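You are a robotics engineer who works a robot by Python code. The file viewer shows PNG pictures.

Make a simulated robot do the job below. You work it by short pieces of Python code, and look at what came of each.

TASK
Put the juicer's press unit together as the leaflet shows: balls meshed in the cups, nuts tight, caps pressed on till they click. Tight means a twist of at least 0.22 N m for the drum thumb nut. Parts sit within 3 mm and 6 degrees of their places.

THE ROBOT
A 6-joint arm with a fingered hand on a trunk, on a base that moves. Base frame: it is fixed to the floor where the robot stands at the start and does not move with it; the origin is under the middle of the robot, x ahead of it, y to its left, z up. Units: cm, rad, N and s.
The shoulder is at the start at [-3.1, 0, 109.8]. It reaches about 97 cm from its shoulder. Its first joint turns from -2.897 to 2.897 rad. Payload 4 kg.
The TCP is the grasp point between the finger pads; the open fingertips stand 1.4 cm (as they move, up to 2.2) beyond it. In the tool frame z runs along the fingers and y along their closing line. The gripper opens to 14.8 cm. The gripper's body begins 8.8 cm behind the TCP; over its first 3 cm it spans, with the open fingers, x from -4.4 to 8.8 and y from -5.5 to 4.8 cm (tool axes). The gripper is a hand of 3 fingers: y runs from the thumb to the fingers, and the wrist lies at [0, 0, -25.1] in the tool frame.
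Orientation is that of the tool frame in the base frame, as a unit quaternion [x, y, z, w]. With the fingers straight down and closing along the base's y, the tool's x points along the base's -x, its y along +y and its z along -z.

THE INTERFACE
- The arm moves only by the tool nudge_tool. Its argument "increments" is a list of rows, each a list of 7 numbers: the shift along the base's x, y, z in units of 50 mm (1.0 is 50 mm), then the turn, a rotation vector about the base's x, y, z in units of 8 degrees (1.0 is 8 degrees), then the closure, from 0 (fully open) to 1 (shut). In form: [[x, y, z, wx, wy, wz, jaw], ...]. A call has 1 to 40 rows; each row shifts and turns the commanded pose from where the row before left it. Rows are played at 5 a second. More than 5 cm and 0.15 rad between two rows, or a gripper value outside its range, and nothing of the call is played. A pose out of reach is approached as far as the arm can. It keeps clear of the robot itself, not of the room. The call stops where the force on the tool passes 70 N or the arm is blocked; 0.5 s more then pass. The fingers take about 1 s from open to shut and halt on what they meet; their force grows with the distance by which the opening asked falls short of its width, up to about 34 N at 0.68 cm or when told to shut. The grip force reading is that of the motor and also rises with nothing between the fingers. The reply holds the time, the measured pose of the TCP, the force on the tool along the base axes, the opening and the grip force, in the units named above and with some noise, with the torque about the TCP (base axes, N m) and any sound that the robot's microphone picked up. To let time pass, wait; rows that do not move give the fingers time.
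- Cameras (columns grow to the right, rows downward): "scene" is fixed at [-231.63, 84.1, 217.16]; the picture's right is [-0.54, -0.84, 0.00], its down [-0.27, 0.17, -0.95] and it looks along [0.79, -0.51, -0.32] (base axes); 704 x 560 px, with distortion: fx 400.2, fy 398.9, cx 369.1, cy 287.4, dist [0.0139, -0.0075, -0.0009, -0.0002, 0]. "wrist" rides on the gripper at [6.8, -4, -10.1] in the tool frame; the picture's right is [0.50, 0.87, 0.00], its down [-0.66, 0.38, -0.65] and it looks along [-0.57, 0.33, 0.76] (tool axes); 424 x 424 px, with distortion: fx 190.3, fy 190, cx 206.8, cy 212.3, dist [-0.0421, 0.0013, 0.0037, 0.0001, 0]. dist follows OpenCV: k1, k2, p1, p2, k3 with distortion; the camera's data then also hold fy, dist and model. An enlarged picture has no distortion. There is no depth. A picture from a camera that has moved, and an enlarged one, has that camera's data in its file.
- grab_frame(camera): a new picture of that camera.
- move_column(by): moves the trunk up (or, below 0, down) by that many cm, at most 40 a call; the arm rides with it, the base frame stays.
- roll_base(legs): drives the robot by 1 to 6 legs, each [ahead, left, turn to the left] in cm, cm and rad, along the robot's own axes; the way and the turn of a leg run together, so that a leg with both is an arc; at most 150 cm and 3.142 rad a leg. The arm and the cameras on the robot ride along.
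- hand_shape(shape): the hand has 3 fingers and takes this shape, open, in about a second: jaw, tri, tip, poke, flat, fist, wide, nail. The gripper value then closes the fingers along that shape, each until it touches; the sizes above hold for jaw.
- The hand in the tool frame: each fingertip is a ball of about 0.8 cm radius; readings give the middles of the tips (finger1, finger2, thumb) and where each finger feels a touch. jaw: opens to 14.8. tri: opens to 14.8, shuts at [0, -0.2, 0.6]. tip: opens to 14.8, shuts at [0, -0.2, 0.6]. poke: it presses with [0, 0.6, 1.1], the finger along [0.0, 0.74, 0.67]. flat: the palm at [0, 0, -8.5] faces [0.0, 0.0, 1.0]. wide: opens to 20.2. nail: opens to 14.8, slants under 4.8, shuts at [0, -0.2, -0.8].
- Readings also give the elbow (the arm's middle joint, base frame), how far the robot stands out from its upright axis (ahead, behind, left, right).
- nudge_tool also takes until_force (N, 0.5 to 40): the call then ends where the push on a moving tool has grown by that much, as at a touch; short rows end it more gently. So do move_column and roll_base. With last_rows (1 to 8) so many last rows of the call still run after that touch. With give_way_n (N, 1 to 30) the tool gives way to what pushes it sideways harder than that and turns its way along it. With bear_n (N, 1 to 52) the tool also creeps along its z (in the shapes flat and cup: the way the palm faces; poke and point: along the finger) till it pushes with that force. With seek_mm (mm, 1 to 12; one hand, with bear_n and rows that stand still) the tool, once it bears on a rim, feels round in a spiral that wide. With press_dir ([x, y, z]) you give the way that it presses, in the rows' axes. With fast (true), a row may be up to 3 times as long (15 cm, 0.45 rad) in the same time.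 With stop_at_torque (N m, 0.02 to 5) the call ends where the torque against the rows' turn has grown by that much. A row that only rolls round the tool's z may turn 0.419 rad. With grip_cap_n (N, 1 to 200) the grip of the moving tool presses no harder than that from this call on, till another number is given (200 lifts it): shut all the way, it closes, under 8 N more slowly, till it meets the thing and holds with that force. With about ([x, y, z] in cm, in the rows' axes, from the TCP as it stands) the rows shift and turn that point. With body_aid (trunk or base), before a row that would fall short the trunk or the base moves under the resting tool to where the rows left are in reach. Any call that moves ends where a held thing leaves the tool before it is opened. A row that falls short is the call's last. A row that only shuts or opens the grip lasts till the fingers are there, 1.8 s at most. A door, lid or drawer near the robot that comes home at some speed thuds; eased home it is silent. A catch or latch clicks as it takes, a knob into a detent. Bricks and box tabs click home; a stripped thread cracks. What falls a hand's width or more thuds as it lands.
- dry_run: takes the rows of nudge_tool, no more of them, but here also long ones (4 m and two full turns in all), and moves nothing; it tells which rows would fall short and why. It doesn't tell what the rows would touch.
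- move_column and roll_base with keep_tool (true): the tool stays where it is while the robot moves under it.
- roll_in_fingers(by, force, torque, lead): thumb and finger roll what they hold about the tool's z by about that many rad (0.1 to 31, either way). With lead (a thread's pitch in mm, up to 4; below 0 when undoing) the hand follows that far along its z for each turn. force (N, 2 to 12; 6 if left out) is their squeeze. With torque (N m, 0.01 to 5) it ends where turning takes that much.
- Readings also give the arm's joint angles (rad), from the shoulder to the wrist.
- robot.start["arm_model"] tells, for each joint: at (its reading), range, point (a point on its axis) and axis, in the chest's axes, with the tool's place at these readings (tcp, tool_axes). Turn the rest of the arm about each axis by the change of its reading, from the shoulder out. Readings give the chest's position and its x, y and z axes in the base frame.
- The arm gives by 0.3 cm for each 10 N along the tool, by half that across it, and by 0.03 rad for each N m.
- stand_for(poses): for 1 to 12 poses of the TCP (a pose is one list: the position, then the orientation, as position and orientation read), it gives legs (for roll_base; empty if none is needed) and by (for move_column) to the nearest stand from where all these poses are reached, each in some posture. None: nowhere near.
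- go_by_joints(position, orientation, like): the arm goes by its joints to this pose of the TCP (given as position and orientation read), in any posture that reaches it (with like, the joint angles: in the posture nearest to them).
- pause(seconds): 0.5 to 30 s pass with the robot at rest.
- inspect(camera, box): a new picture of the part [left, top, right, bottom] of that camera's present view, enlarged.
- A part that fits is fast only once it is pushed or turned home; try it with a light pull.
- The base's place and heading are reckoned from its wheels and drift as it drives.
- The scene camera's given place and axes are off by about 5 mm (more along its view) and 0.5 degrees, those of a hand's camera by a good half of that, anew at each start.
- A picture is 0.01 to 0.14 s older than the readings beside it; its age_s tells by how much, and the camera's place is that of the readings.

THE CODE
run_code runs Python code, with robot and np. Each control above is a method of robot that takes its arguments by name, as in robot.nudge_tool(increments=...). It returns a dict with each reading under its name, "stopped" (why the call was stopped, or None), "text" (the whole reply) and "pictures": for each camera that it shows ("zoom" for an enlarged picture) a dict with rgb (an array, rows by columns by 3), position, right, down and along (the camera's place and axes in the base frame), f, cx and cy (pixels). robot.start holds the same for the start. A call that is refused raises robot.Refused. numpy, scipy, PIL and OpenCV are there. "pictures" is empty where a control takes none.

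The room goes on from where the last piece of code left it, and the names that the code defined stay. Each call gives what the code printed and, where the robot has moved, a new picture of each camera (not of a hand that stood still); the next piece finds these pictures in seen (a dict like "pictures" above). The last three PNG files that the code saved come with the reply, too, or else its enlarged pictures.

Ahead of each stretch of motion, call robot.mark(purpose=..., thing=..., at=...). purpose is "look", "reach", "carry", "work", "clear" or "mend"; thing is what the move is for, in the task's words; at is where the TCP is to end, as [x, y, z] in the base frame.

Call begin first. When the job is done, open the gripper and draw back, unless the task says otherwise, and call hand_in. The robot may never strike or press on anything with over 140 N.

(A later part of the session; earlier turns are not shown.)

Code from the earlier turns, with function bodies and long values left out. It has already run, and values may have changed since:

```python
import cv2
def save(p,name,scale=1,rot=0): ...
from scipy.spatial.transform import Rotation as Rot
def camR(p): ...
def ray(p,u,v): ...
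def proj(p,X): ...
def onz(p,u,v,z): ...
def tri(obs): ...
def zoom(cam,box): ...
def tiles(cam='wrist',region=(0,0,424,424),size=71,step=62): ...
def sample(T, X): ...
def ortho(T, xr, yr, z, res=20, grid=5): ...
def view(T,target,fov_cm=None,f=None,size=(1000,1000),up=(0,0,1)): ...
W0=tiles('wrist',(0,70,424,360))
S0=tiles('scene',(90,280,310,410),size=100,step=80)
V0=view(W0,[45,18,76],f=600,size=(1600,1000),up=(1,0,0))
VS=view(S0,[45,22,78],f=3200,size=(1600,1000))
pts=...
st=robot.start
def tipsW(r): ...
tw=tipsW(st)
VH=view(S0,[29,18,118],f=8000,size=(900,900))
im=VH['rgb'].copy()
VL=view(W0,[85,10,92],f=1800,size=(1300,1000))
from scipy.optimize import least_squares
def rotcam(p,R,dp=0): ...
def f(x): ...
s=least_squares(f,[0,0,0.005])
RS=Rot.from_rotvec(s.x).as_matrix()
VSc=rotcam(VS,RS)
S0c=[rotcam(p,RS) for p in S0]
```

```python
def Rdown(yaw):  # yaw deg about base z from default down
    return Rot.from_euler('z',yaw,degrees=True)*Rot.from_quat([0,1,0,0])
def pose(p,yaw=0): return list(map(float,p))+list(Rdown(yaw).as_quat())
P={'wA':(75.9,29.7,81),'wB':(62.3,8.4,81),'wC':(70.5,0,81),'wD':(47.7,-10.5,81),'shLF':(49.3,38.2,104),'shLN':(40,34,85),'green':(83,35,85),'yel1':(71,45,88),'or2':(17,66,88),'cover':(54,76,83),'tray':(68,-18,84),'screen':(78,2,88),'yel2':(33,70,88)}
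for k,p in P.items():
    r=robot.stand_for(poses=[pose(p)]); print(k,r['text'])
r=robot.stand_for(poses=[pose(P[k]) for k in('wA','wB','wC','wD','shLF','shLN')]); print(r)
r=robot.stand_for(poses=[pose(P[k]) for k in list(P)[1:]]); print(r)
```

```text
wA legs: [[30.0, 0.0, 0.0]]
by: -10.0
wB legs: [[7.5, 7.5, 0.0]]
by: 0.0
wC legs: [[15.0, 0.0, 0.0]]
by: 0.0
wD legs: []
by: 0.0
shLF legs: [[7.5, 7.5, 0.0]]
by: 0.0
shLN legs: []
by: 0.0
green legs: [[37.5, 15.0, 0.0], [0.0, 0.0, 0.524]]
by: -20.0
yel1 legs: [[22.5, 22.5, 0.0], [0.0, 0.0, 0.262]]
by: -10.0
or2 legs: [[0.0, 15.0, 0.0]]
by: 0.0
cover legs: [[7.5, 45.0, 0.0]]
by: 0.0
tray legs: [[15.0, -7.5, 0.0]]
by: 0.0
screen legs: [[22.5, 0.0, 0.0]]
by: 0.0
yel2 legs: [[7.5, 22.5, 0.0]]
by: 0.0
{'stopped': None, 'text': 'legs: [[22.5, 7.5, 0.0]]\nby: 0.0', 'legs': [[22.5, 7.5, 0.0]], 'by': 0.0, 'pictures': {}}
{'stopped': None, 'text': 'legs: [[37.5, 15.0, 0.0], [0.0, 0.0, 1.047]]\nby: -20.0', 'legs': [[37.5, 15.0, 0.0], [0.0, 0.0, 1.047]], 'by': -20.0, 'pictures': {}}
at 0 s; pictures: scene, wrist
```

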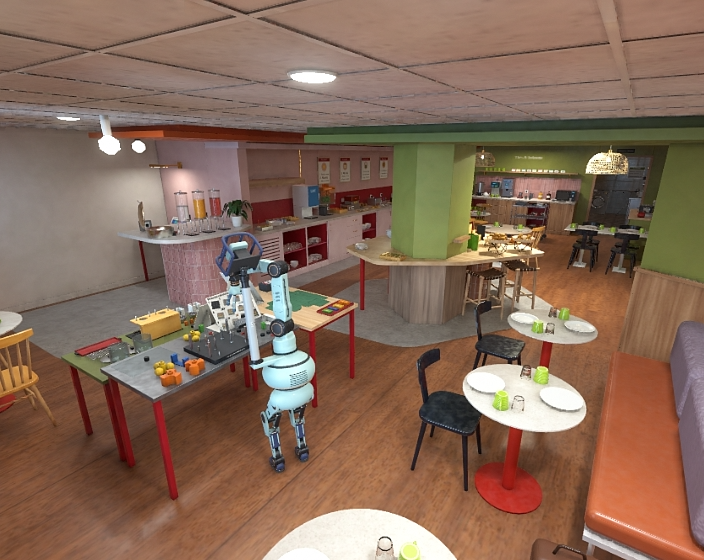

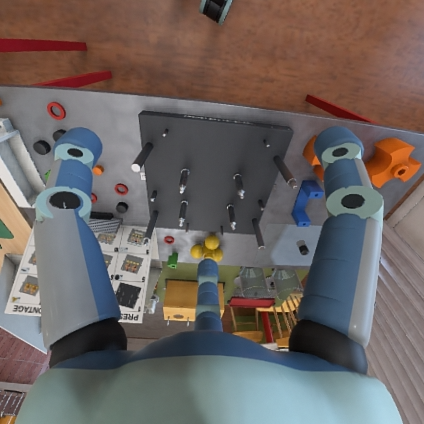

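```python
z=zoom('scene',[150,220,400,500]); save(z,'a.png',1.6)
cur=robot.start
def rows_to(p,R,cur=None,jaw=0,n=1):
    p0=np.array(cur['position']);R0=Rot.from_quat(cur['orientation'])
    d=(np.array(p)-p0)/5/n; w=np.degrees((R*R0.inv()).as_rotvec())/8/n
    return [list(d)+list(w)+[jaw]]*n
for p in [(62,8.4,81),(66,0,81),(68,0,81),(70.5,0,81),(70.5,0,95),(75.9,29.7,81),(49.3,38.2,104),(49.3,38.2,85)]:
    r=robot.dry_run(increments=rows_to(p,Rdown(0),cur)); print(p,r['text'])
```

```text
(62, 8.4, 81) every row is in reach
fingertips at the last pose, as now bent (base frame): [[54.9, 12.6, 80.4], [69.1, 12.6, 80.4], [62.0, 0.3, 80.4]]
(66, 0, 81) every row is in reach
fingertips at the last pose, as now bent (base frame): [[58.9, 4.2, 80.4], [73.1, 4.2, 80.4], [66.0, -8.1, 80.4]]
(68, 0, 81) every row is in reach
fingertips at the last pose, as now bent (base frame): [[60.9, 4.2, 80.4], [75.1, 4.2, 80.4], [68.0, -8.1, 80.4]]
(70.5, 0, 81) would fall short: row 1 (row 1: the arm is stretched; short by 1.6 cm and 0.0 rad; the last pose is in reach with the trunk moved by 5.0 cm; with body_aid the robot looks for a place from which the rows are in reach)
fingertips at the last pose, as now bent (base frame): [[63.4, 4.2, 80.4], [77.6, 4.2, 80.4], [70.5, -8.1, 80.4]]
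(70.5, 0, 95) would fall short: row 1 (row 1: the arm is stretched; short by 2.4 cm and 0.0 rad; the last pose is in reach with the trunk moved by 5.0 cm; with body_aid the robot looks for a place from which the rows are in reach)
fingertips at the last pose, as now bent (base frame): [[63.4, 4.2, 94.4], [77.6, 4.2, 94.4], [70.5, -8.1, 94.4]]
(75.9, 29.7, 81) would fall short: row 1 (row 1: the arm is stretched; short by 15.4 cm and 0.0 rad; no clear posture reaches the last pose from here; it does with the base 20.0 cm ahead and 0.0 to the left; with body_aid the robot looks for a place from which the rows are in reach)
fingertips at the last pose, as now bent (base frame): [[68.8, 33.9, 80.4], [83.0, 33.9, 80.4], [75.9, 21.6, 80.4]]
(49.3, 38.2, 104) every row is in reach
fingertips at the last pose, as now bent (base frame): [[42.2, 42.4, 103.4], [56.4, 42.4, 103.4], [49.3, 30.1, 103.4]]
(49.3, 38.2, 85) every row is in reach
fingertips at the last pose, as now bent (base frame): [[42.2, 42.4, 84.4], [56.4, 42.4, 84.4], [49.3, 30.1, 84.4]]
at 0 s; pictures: scene, wrist, a.png
```

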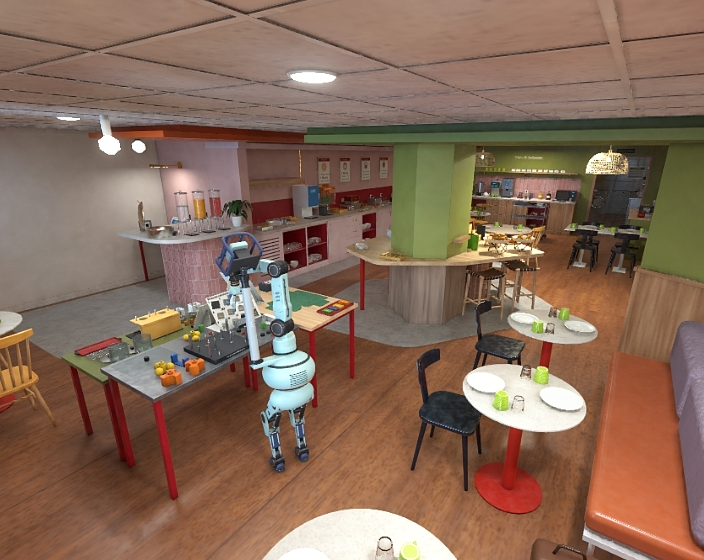

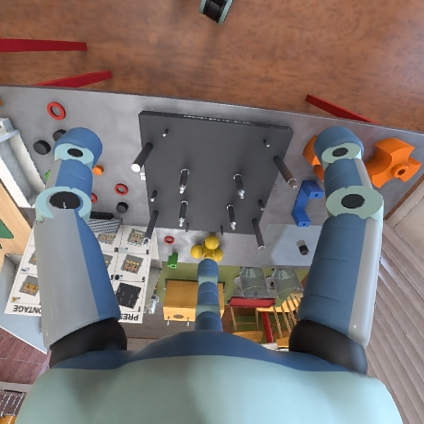

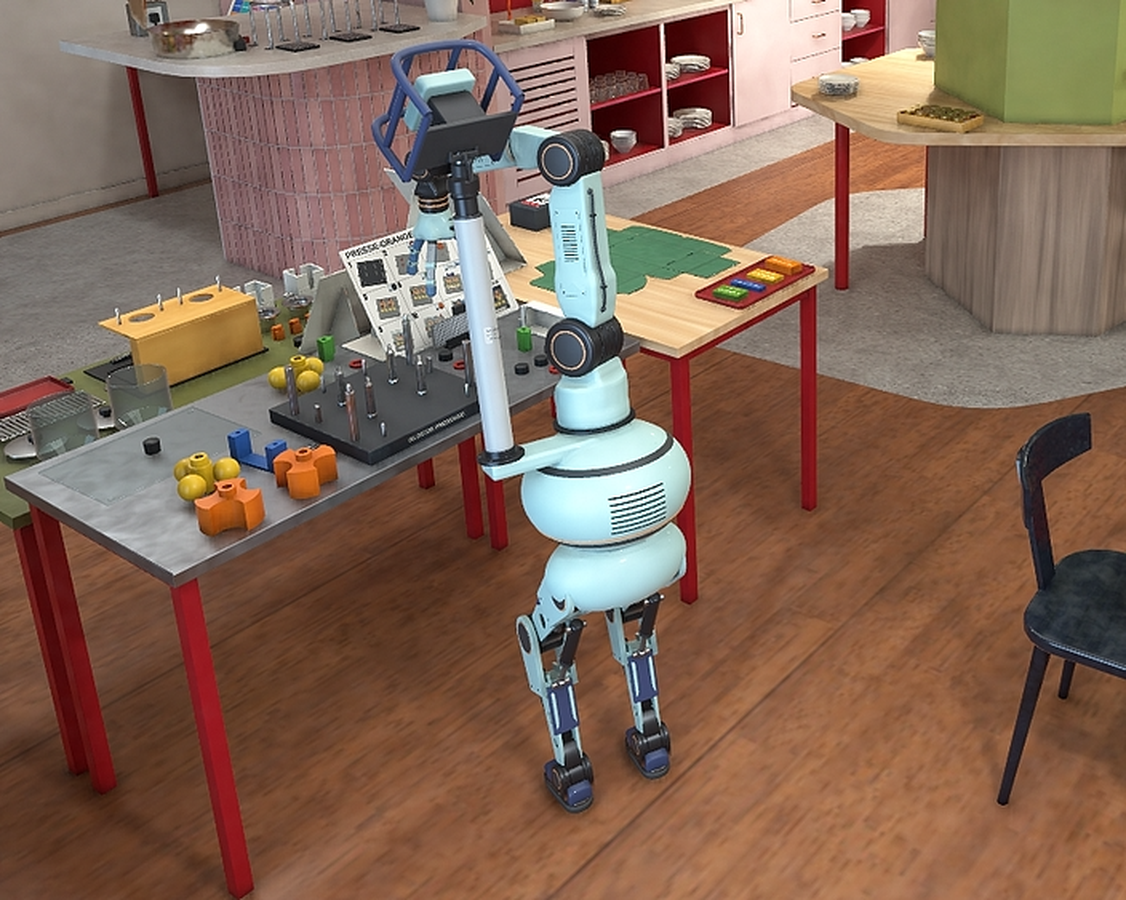

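```python
for uv in [(963,712),(1368,712),(1012,660),(1335,650),(1160,698),(1160,875),(910,665),(930,600)]:
    d=ray(VSc,*uv); o=VSc['position']
    print(uv,'y=0:',(o+d*(-o[1]/d[1])).round(1),'z=80',onz(VSc,*uv,80).round(1),'z=88',onz(VSc,*uv,88).round(1))
w=robot.start['pictures']['wrist']
for z in (0,10,45): print(onz(w,215,20,z))
for uv in [(1280,440),(930,605),(500,795),(60,1000)]:
    X=onz(V0,*uv,80); print(X.round(1), X[0]*np.cos(np.radians(24))+X[1]*np.sin(np.radians(24)))
print(onz(VSc,222,748,80),onz(VSc,1288,393,80))
VB=view(tiles('scene',(250,340,330,480),size=100,step=70),[-5,0,50],f=2400,size=(700,1100)); save(VB,'a.png')
```

```text
(963, 712) y=0: [49.6  0.  47.7] z=80 [-4. 16. 80.] z=88 [-17.3  20.   88. ]
(1368, 712) y=0: [-50.   0. 104.] z=80 [-11.5 -17.9  80. ] z=88 [-24.3 -11.9  88. ]
(1012, 660) y=0: [33.3  0.  62.9] z=80 [ 3.9  9.3 80. ] z=88 [-9.9 13.7 88. ]
(1335, 650) y=0: [-43.4   0.  105.5] z=80 [ -0.5 -19.2  80. ] z=88 [-14.  -13.2  88. ]
(1160, 698) y=0: [-8.6  0.  82. ] z=80 [-5.3 -1.2 80. ] z=88 [-18.5   3.8  88. ]
(1160, 875) y=0: [-11.4   0.   65.9] z=80 [-31.8   7.8  80. ] z=88 [-43.5  12.3  88. ]
(910, 665) y=0: [70.9  0.  41.8] z=80 [ 4.9 18.3 80. ] z=88 [-8.9 22.2 88. ]
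(930, 600) y=0: [63.5  0.  53.9] z=80 [16.3 13.4 80. ] z=88 [ 1.8 17.6 88. ]
[ 8.16834754 11.10867991  0.        ]
[ 9.26248501 11.39308422 10.        ]
[13.09196617 12.38849931 45.        ]
[ 47.7 -23.4  80. ] 34.02833293856569
[33.8  7.4 80. ] 33.924348238943956
[20.2 39.7 80. ] 34.6425608618848
[ 7.8 67.7 80. ] 34.62885576348987
[ 3.5813507  78.11224913 80.        ] [ 52.52587111 -34.9804182   80.        ]
at 0 s; pictures: a.png
```

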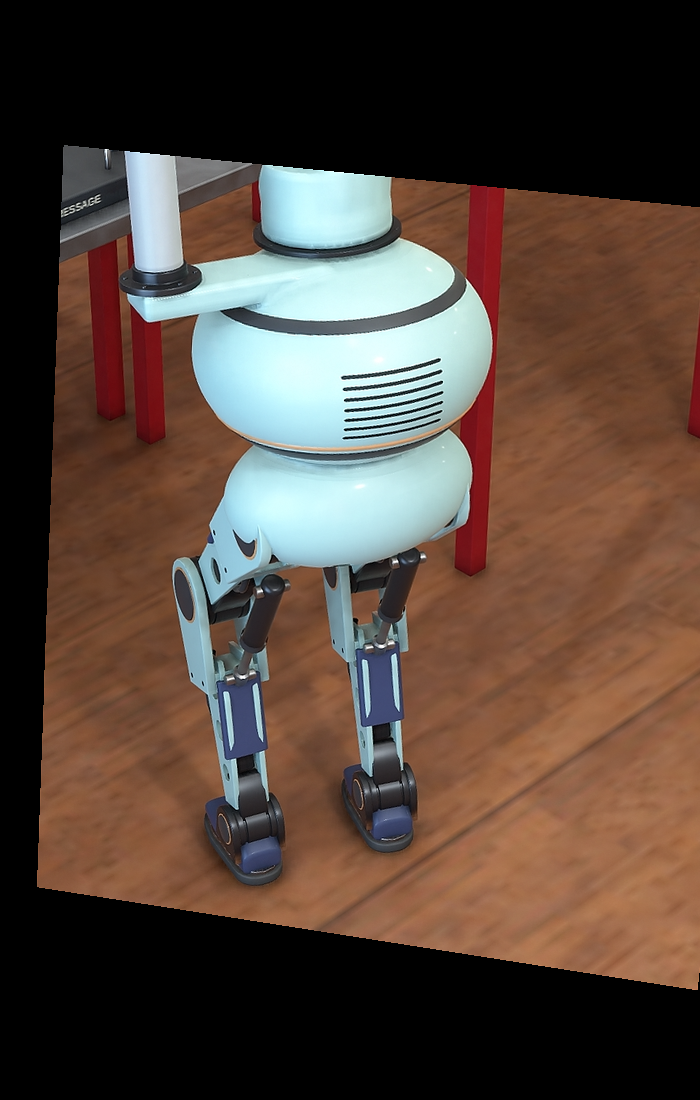

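```python
robot.mark(purpose='reach',thing='washer',at=[36.5,43.3,117.3])
cur=robot.roll_base(legs=[[20.8,10.9,0.419]])
print(cur['text'])
```

```text
time_s: 2.1
position: [36.57, 43.84, 117.3]
orientation: [-0.205, 0.979, 0.0, 0.0]
contact_force: [-0.1, 1.1, 0.0]
wrist_torque: [-0.03, 0.0, -0.01]
grip_width: 14.78
grip_force: 0.1
shape: jaw
fingertips: [[7.11, 4.06, 0.59], [-7.09, 4.17, 0.6], [0.04, -8.18, 0.55]]
joint angles: [-0.614, -0.157, 0.0, 1.852, -0.093, 1.321, -0.941]
elbow: [19.11, 14.28, 146.91]
trunk travel left (down, up): [-25.0, 6.7]
robot x, y, heading: [17.8, 15.18, 0.41]
stands out: [37.3, 29.2, 35.0, 26.0]
chest position: [12.06, 12.49, 110.39]
chest axes: [[0.9052, 0.3959, -0.1546], [-0.4008, 0.9162, -0.0003], [0.1415, 0.0622, 0.988]]
at 2 s; pictures: scene, wrist
```

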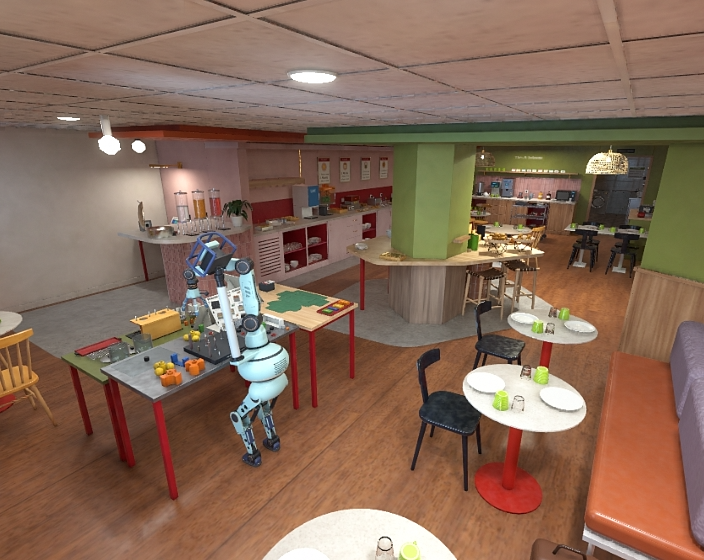

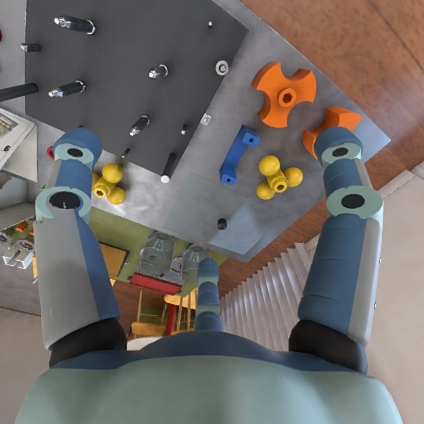

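```python
SH={}
def shot(name,region=(0,0,424,350),size=71,step=62):
    T=tiles('wrist',region,size,step)
    SH[name]=dict(T=T,pos=np.array(cur['position']),quat=np.array(cur['orientation']),r=cur)
    return T
SH['s0']=dict(T=W0,pos=np.array(robot.start['position']),quat=np.array(robot.start['orientation']))
W1=shot('s1',(0,0,424,290))
V1=view(W1,[45,50,80],f=640,size=(1600,1200),up=(0.9135,0.4067,0)); save(V1,'a.png')
z=zoom('scene',[200,280,270,340]); save(z,'b.png',1.5)
print({k:v for k,v in W1[0].items() if k!='rgb'}); print(cur['position'],cur['orientation'])
```

```text
{'position': array([ 31.95,  37.38, 127.34]), 'right': array([-8.050e-01,  5.932e-01,  3.000e-04]), 'down': array([0.4498, 0.61  , 0.6523]), 'along': array([ 0.3868,  0.5253, -0.7579]), 'f': 827.1, 'cx': 1043.0, 'cy': 1078.3, 'age_s': 0.11}
[36.57, 43.84, 117.3] [-0.205, 0.979, 0.0, 0.0]
at 2 s; pictures: a.png, b.png
```

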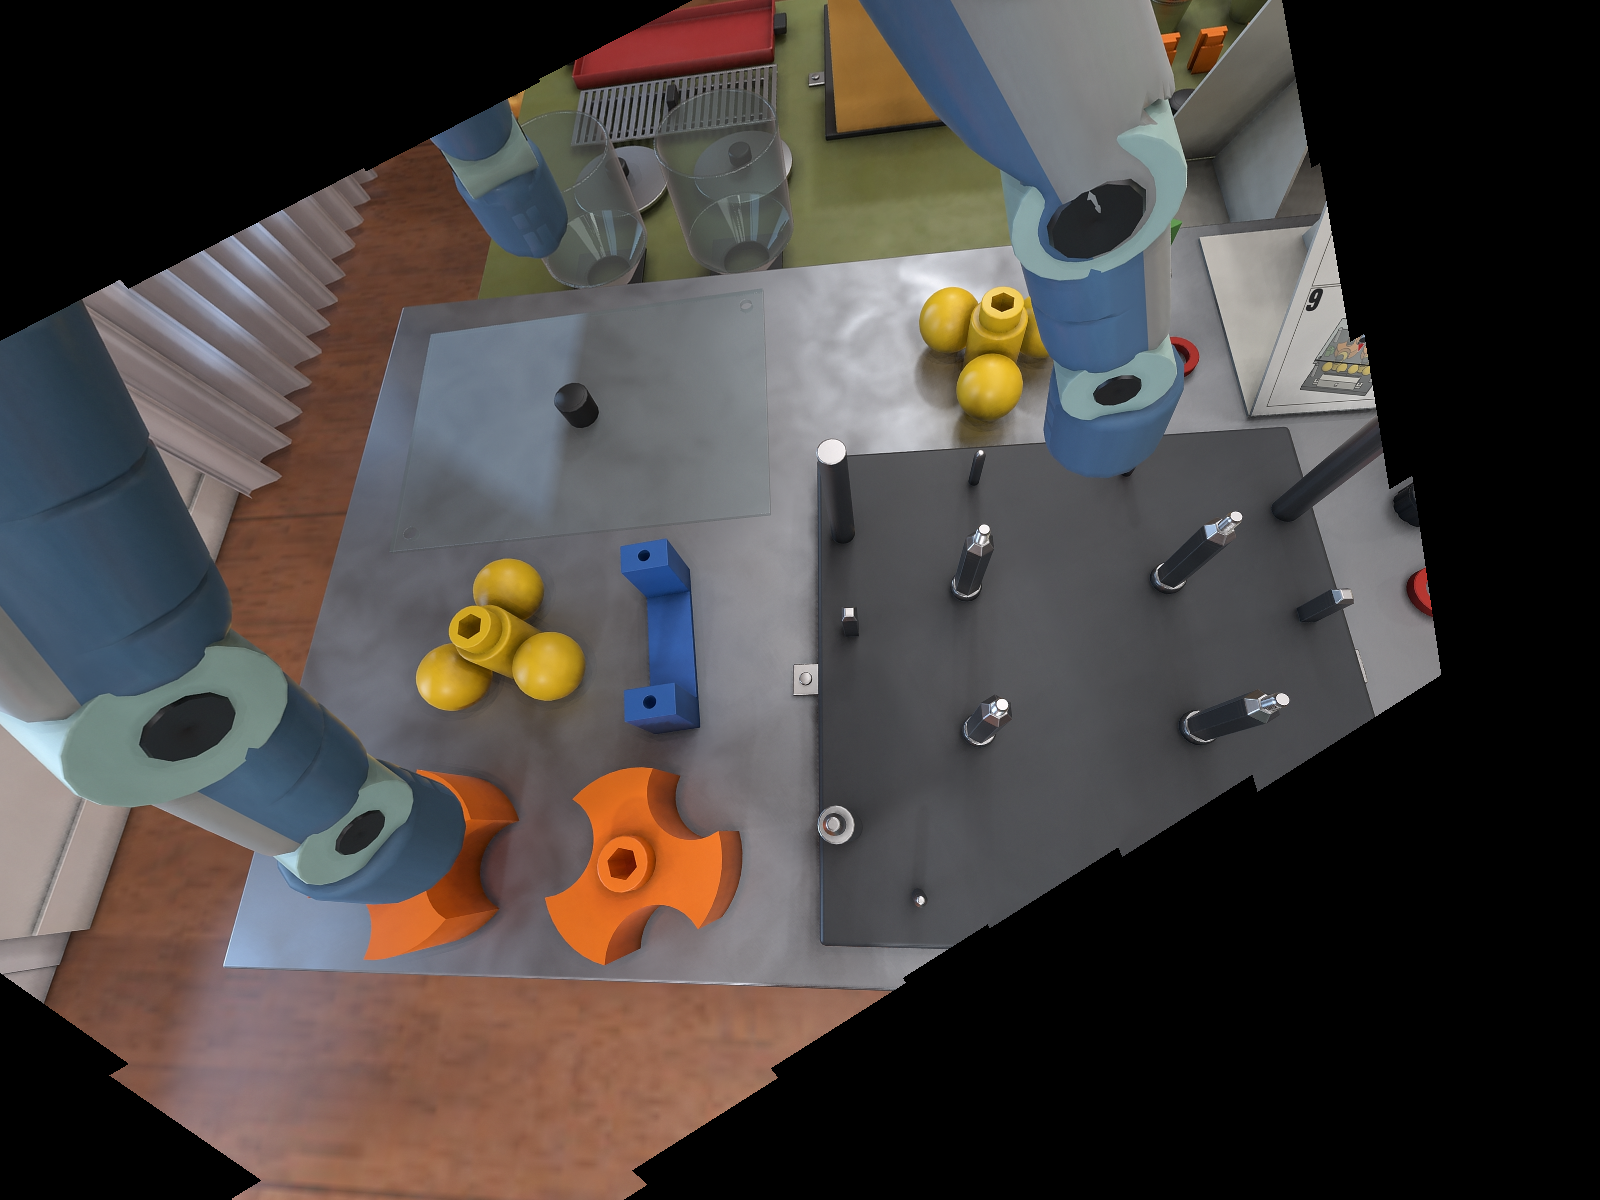

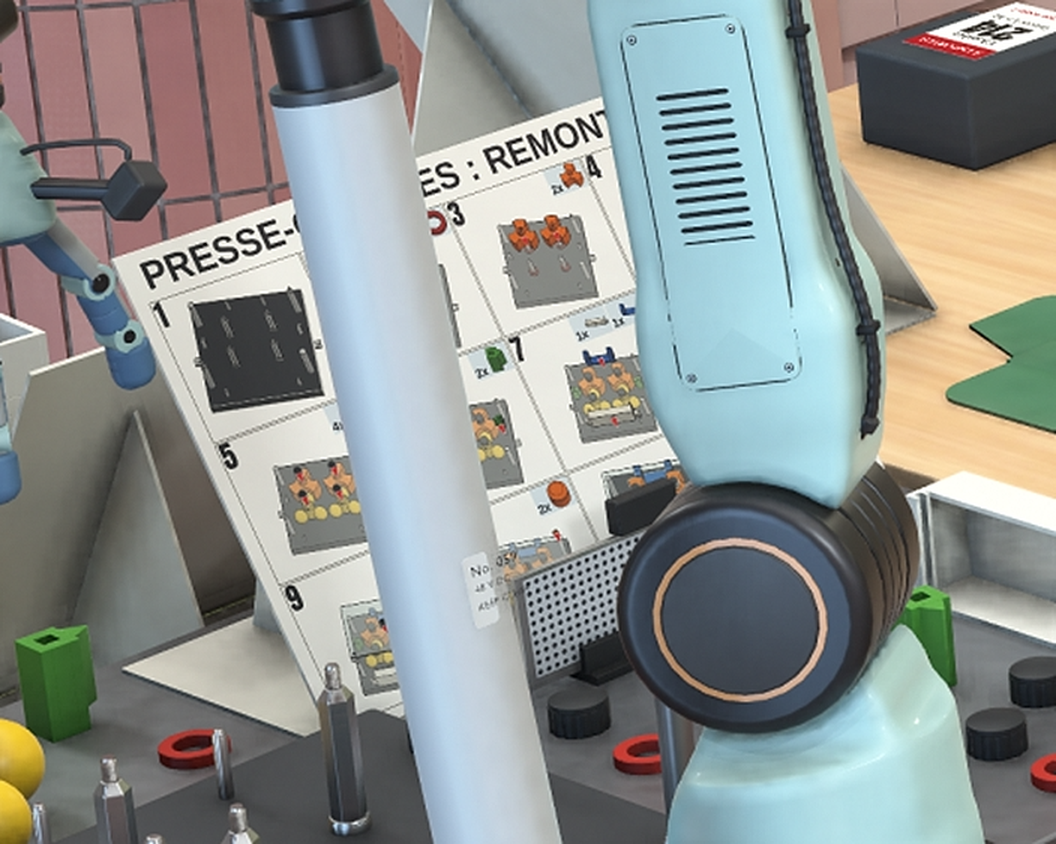

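```python
from scipy.spatial.transform import Slerp
from scipy.ndimage import gaussian_filter1d
def P(): return np.array(cur['position'],float)
def RR(): return Rot.from_quat(cur['orientation'])
def yaw_of(R=None):
    R=R or RR(); y=R.apply([0,1,0]); return float(np.degrees(np.arctan2(-y[0],y[1])))
JAW=0.0
def jw(w): return float(np.clip(1-w/14.8,0,1))
def plan(wps,v=4.0,wv=7.5,smooth=1.0,ramp=True):
    # wps: list of (pos, Rot or None, jaw or None)
    ps=[P()];Rs=[RR()];js=[JAW]
    for w in wps:
        w=list(w)+[None]*(3-len(w))
        ps.append(np.array(w[0],float) if w[0] is not None else ps[-1]);Rs.append(w[1] if w[1] is not None else Rs[-1]);js.append(w[2] if w[2] is not None else js[-1])
    c=[0]
    for i in range(1,len(ps)):
        c.append(c[-1]+max(np.linalg.norm(ps[i]-ps[i-1])/v,np.degrees((Rs[i]*Rs[i-1].inv()).magnitude())/wv,1e-3))
    c=np.array(c);L=c[-1]
    n=int(np.ceil(L+(1.2 if ramp and L>1.5 else 0)-1e-6)); n=max(n,1)
    w=np.ones(n)
    if ramp and n>=3: w[0]=0.5;w[-1]=0.3 
    if ramp and n>=6: w[-2]=0.75
    while L/w.sum()>1.04: w=np.insert(w,len(w)//2,1)
    s=np.clip(np.concatenate([[0],np.cumsum(w)])/w.sum()*L,0,L)
    pp=np.stack([np.interp(s,c,np.array(ps)[:,k]) for k in range(3)],1)
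    rr=Slerp(c,Rot.concatenate(Rs))(s); jj=np.interp(s,c,js)
    rows=[]
    for i in range(1,len(s)):
        rows.append([float(x) for x in list((pp[i]-pp[i-1])/5)+list(np.degrees((rr[i]*rr[i-1].inv()).as_rotvec())/8)+[jj[i]]])
    return rows
def brief(r):
    print('t',r['time_s'],'p',r['position'],'yaw %.1f'%yaw_of(Rot.from_quat(r['orientation'])),'tilt',Rot.from_quat(r['orientation']).apply([0,0,1])[:2].round(3),'F',r['contact_force'],'T',r['wrist_torque'],'w',r['grip_width'],'g',r['grip_force'],'STOP' if r['stopped'] else '',r['stopped'] or '')
    known=('time_s','position','orientation','contact_force','wrist_torque','grip_width','grip_force','shape','fingertips','joint angles','elbow','trunk travel','robot x','stands out','chest')
    for l in r['text'].split('\n'):
        if not l.startswith(known): print('   ',l)
def nudge(rows,**kw):
    global cur,JAW
    cur=robot.nudge_tool(increments=rows,**kw); JAW=rows[-1][6]; brief(cur); return cur
def go(wps,v=4.0,wv=7.5,check=True,ramp=True,**kw):
    rows=plan(wps,v,wv,ramp=ramp)
    if check:
        for i in range(0,1):
            t=robot.dry_run(increments=rows[:40])['text']
            if not t.startswith('every row'): print(t); raise Exception('not in reach')
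    while len(rows)>40:
        nudge(rows[:40],**kw); rows=rows[40:]
        if cur['stopped']: return cur
    return nudge(rows,**kw)
zs=z
TL=tri([(VL,125,157),(rotcam(zs,RS),113/1.5,257/1.5)]); print(TL)
TR=onz(VL,1041,21,TL[0][2]); BL=onz(VL,322,955,80); print(TR,BL)
LEAF=np.array([TL[0],TR,BL+(TR-TL[0]),BL])
CAMP=np.array([6.8,-4,-10.1]); CAMR=Rot.from_quat([0,1,0,0]).inv().as_matrix()@camR(robot.start['pictures']['wrist']).T
def camat(p,R):
    M=R.as_matrix()@CAMR; w=robot.start['pictures']['wrist']
    return dict(position=np.array(p)+R.apply(CAMP),right=M[:,0],down=M[:,1],along=M[:,2],f=w['f'],fy=w['fy'],cx=w['cx'],cy=w['cy'],dist=w['dist'])
for p,y in [((58,12,116),-10),((58,12,116),-30),((58,12,116),-60),((62,8.4,112),-60),((62,8.4,112),-70),((55,20,117),-20)]:
    print(p,y,proj(camat(p,Rdown(y)),LEAF).round().tolist())
```

```text
(array([ 84.70461733,  28.60026248, 106.98118283]), [0.1416818947904224, 0.1416818947904058])
[100.11576563  -8.41821524 106.98118283] [72.85254714 23.10858598 80.        ]
(58, 12, 116) -10 [[238.0, 292.0], [56.0, 294.0], [85.0, 179.0], [227.0, 173.0]]
(58, 12, 116) -30 [[291.0, 282.0], [126.0, 313.0], [125.0, 208.0], [249.0, 163.0]]
(58, 12, 116) -60 [[381.0, 242.0], [220.0, 320.0], [186.0, 228.0], [278.0, 135.0]]
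(62, 8.4, 112) -60 [[433.0, 239.0], [226.0, 330.0], [187.0, 225.0], [295.0, 116.0]]
(62, 8.4, 112) -70 [[474.0, 209.0], [258.0, 328.0], [206.0, 227.0], [300.0, 99.0]]
(55, 20, 117) -20 [[223.0, 287.0], [64.0, 303.0], [82.0, 198.0], [207.0, 172.0]]
at 2 s; pictures: none, as the robot has not moved
```

```python
robot.mark(purpose='reach',thing='washer',at=[59,11,115])
cur=robot.hand_shape(shape='nail'); print(cur['fingertips'])
go([((59,11,115),Rdown(-28),0)])
print(cur['text'])
W2=shot('s2',(0,0,424,345))
LC=LEAF.mean(0)
V2=view(W2,LC,f=1250,size=(1600,1200)); save(V2,'a.png')
```

```text
[[7.11, 4.06, 0.59], [-7.09, 4.17, 0.6], [0.04, -8.18, 0.55]]
t 5.8 p [59.14, 10.88, 115.06] yaw -27.9 tilt [0.    0.002] F [0.2, -0.5, -0.2] T [-0.02, 0.03, 0.01] w 14.78 g 0.1  
    joints allow a turn about the tool's z of: [4.189, -1.745]
time_s: 5.8
position: [59.14, 10.88, 115.06]
orientation: [0.241, 0.971, 0.001, 0.0]
contact_force: [0.2, -0.5, -0.2]
wrist_torque: [-0.02, 0.03, 0.01]
grip_width: 14.78
grip_force: 0.1
shape: nail
fingertips: [[7.11, 4.06, 0.59], [-7.09, 4.17, 0.6], [0.04, -8.18, 0.55]]
joint angles: [0.536, 0.035, 0.0, 1.682, 0.084, 1.292, -1.225]
elbow: [25.07, 15.33, 146.21]
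joints allow a turn about the tool's z of: [4.189, -1.745]
trunk travel left (down, up): [-25.0, 6.7]
robot x, y, heading: [17.83, 15.21, 0.41]
stands out: [45.1, 29.3, 34.9, 26.7]
chest position: [12.05, 12.47, 110.38]
chest axes: [[0.9051, 0.3963, -0.1541], [-0.4011, 0.916, 0.0001], [0.1412, 0.0617, 0.9881]]
at 6 s; pictures: scene, wrist, a.png
```

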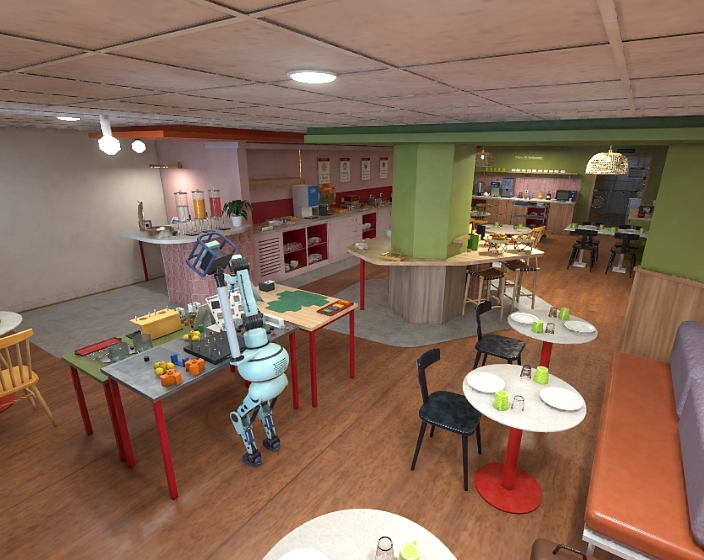

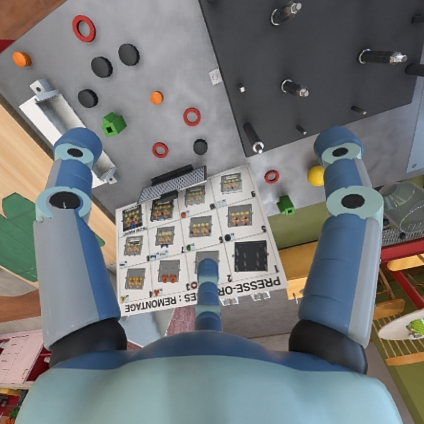

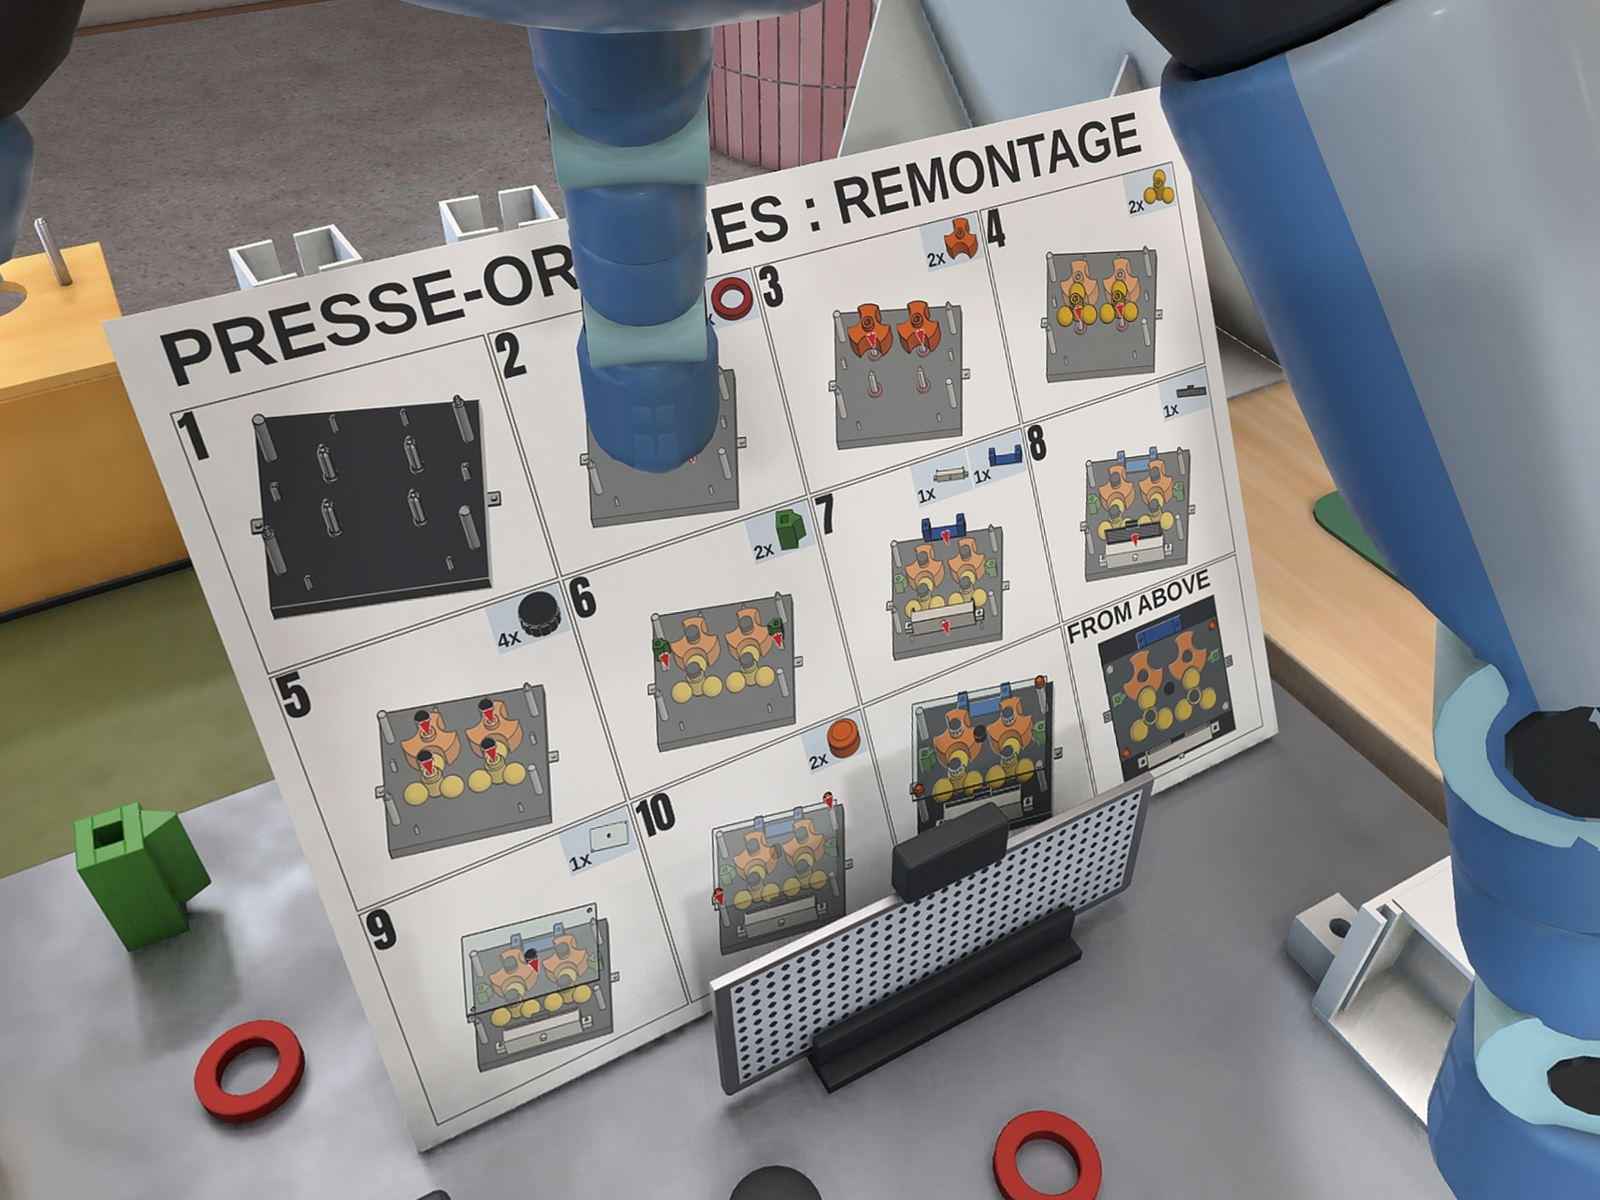

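```python
def leafrect(T,Vv,corn,x0,x1,y0,y1,res):
    # leaflet coords 0..40 x 0..30
    H=cv2.getPerspectiveTransform(np.float32([[0,0],[40,0],[40,30],[0,30]]),np.float32(corn))
    xs,ys=np.meshgrid(np.arange(x0,x1,1/res),np.arange(y0,y1,1/res))
    q=np.stack([xs,ys,np.ones_like(xs)],-1)@H.T; u=q[...,0]/q[...,2]; v=q[...,1]/q[...,2]
    X=Vv['position']+10*(Vv['along']+((u-Vv['cx'])/Vv['f'])[...,None]*Vv['right']+((v-Vv['cy'])/Vv['f'])[...,None]*Vv['down'])
    return sample(T,X)
corn=[(102,321),(1176,84),(1279,738),(419,1153)]
save(leafrect(W2,V2,corn,19,40,11,30,70),'a.png')
save(leafrect(W2,V2,corn,19,40,3,13,70),'b.png')
save(leafrect(W2,V2,corn,0,21,11,30,70),'c.png')
```

```text
at 6 s; pictures: a.png, b.png, c.png
```

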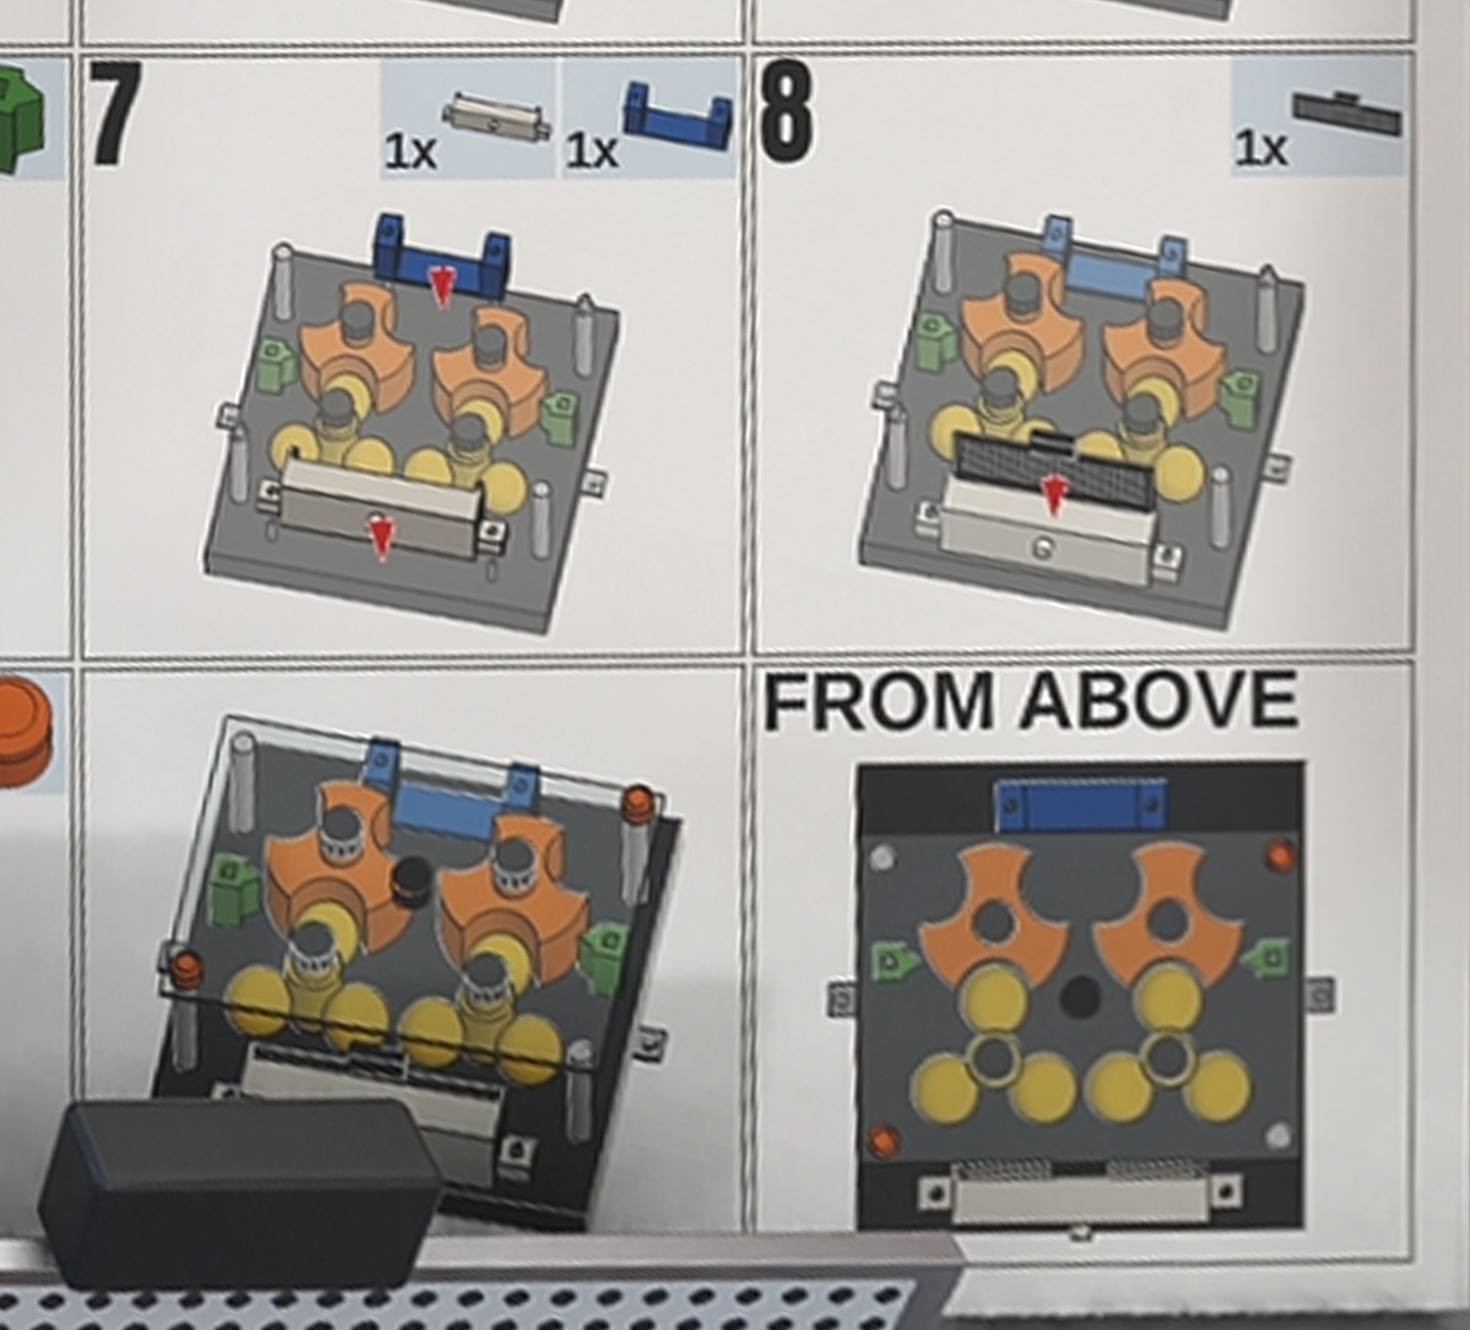

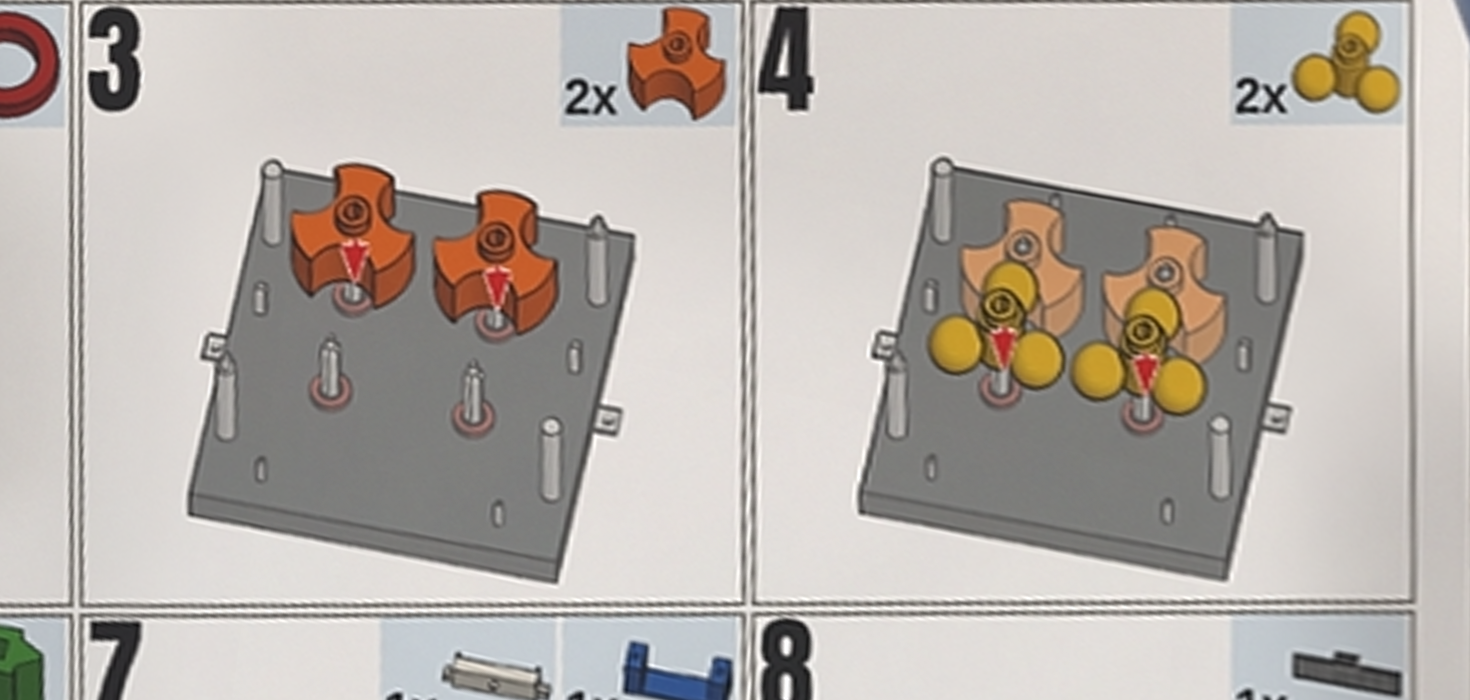

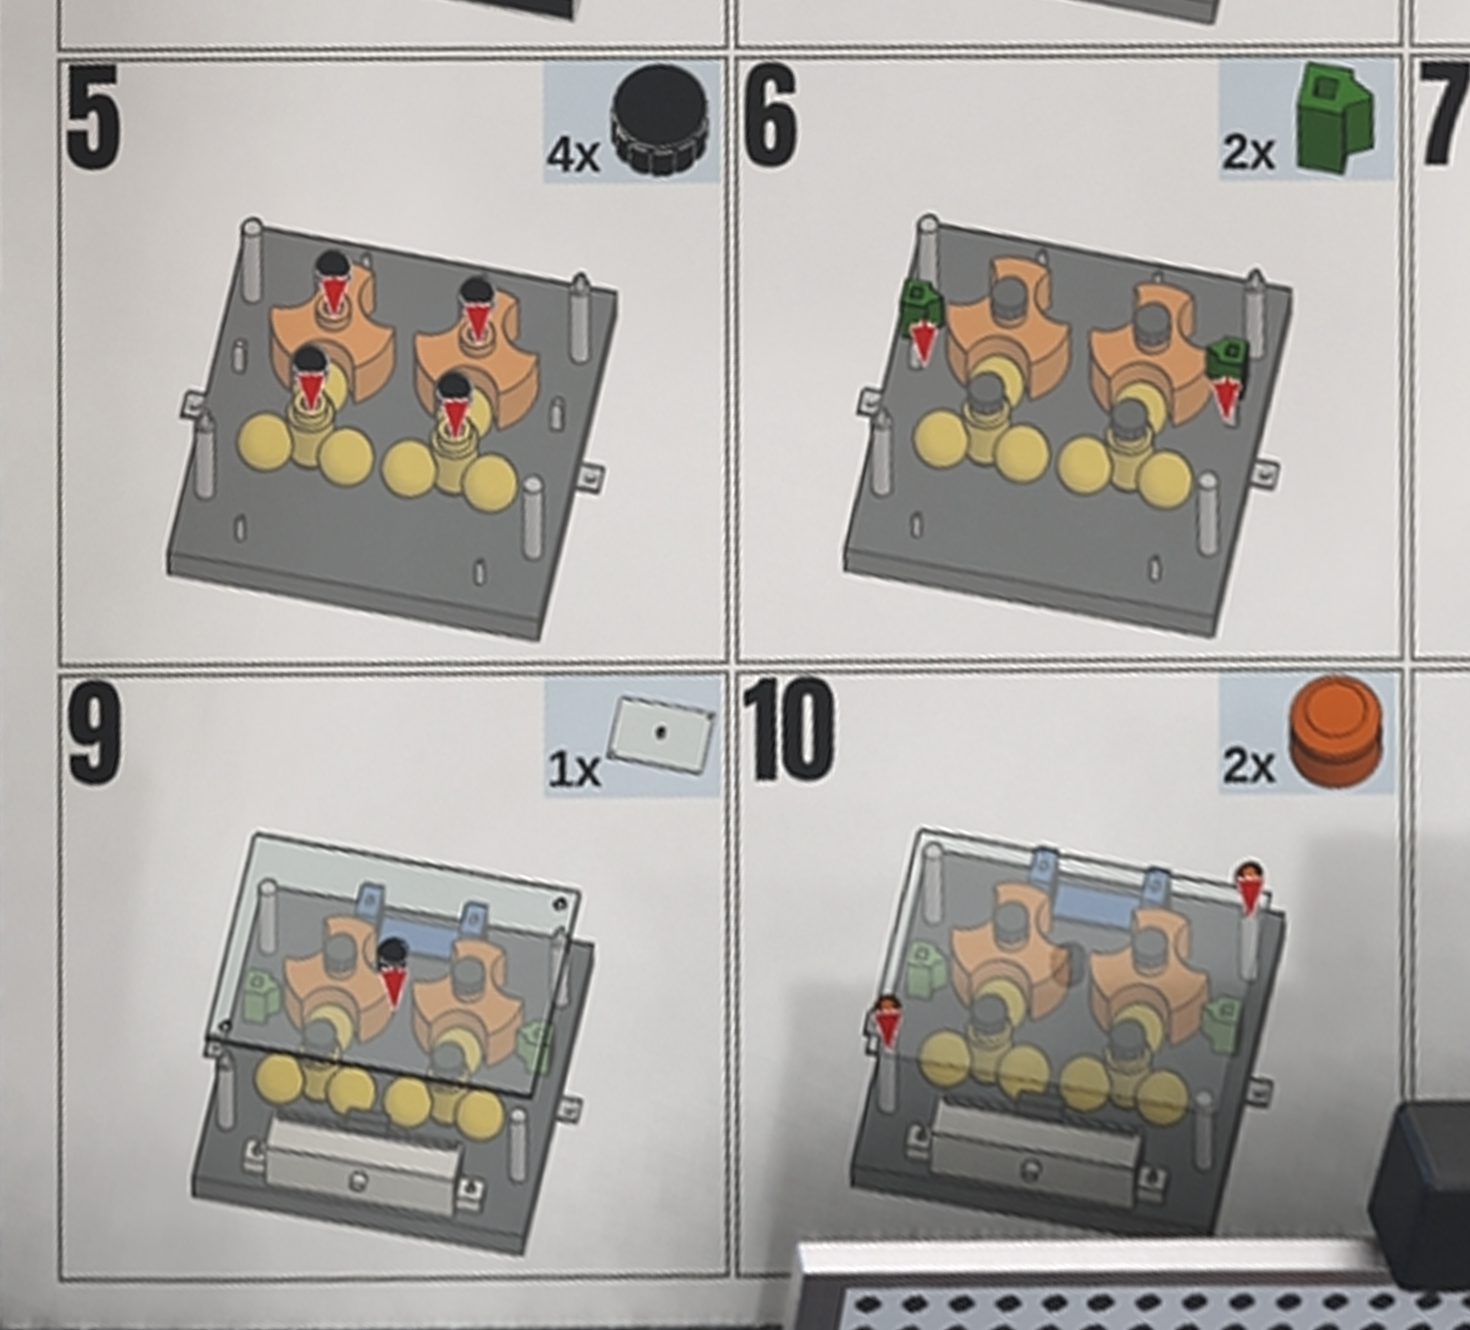

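```python
U=np.array([np.cos(np.radians(24)),np.sin(np.radians(24)),0]);Vd=np.array([-U[1],U[0],0])
V2d=view(W2,[60,10,80],f=900,size=(1700,1300),up=U); save(V2d,'a.png')
```

```text
at 6 s; pictures: a.png
```

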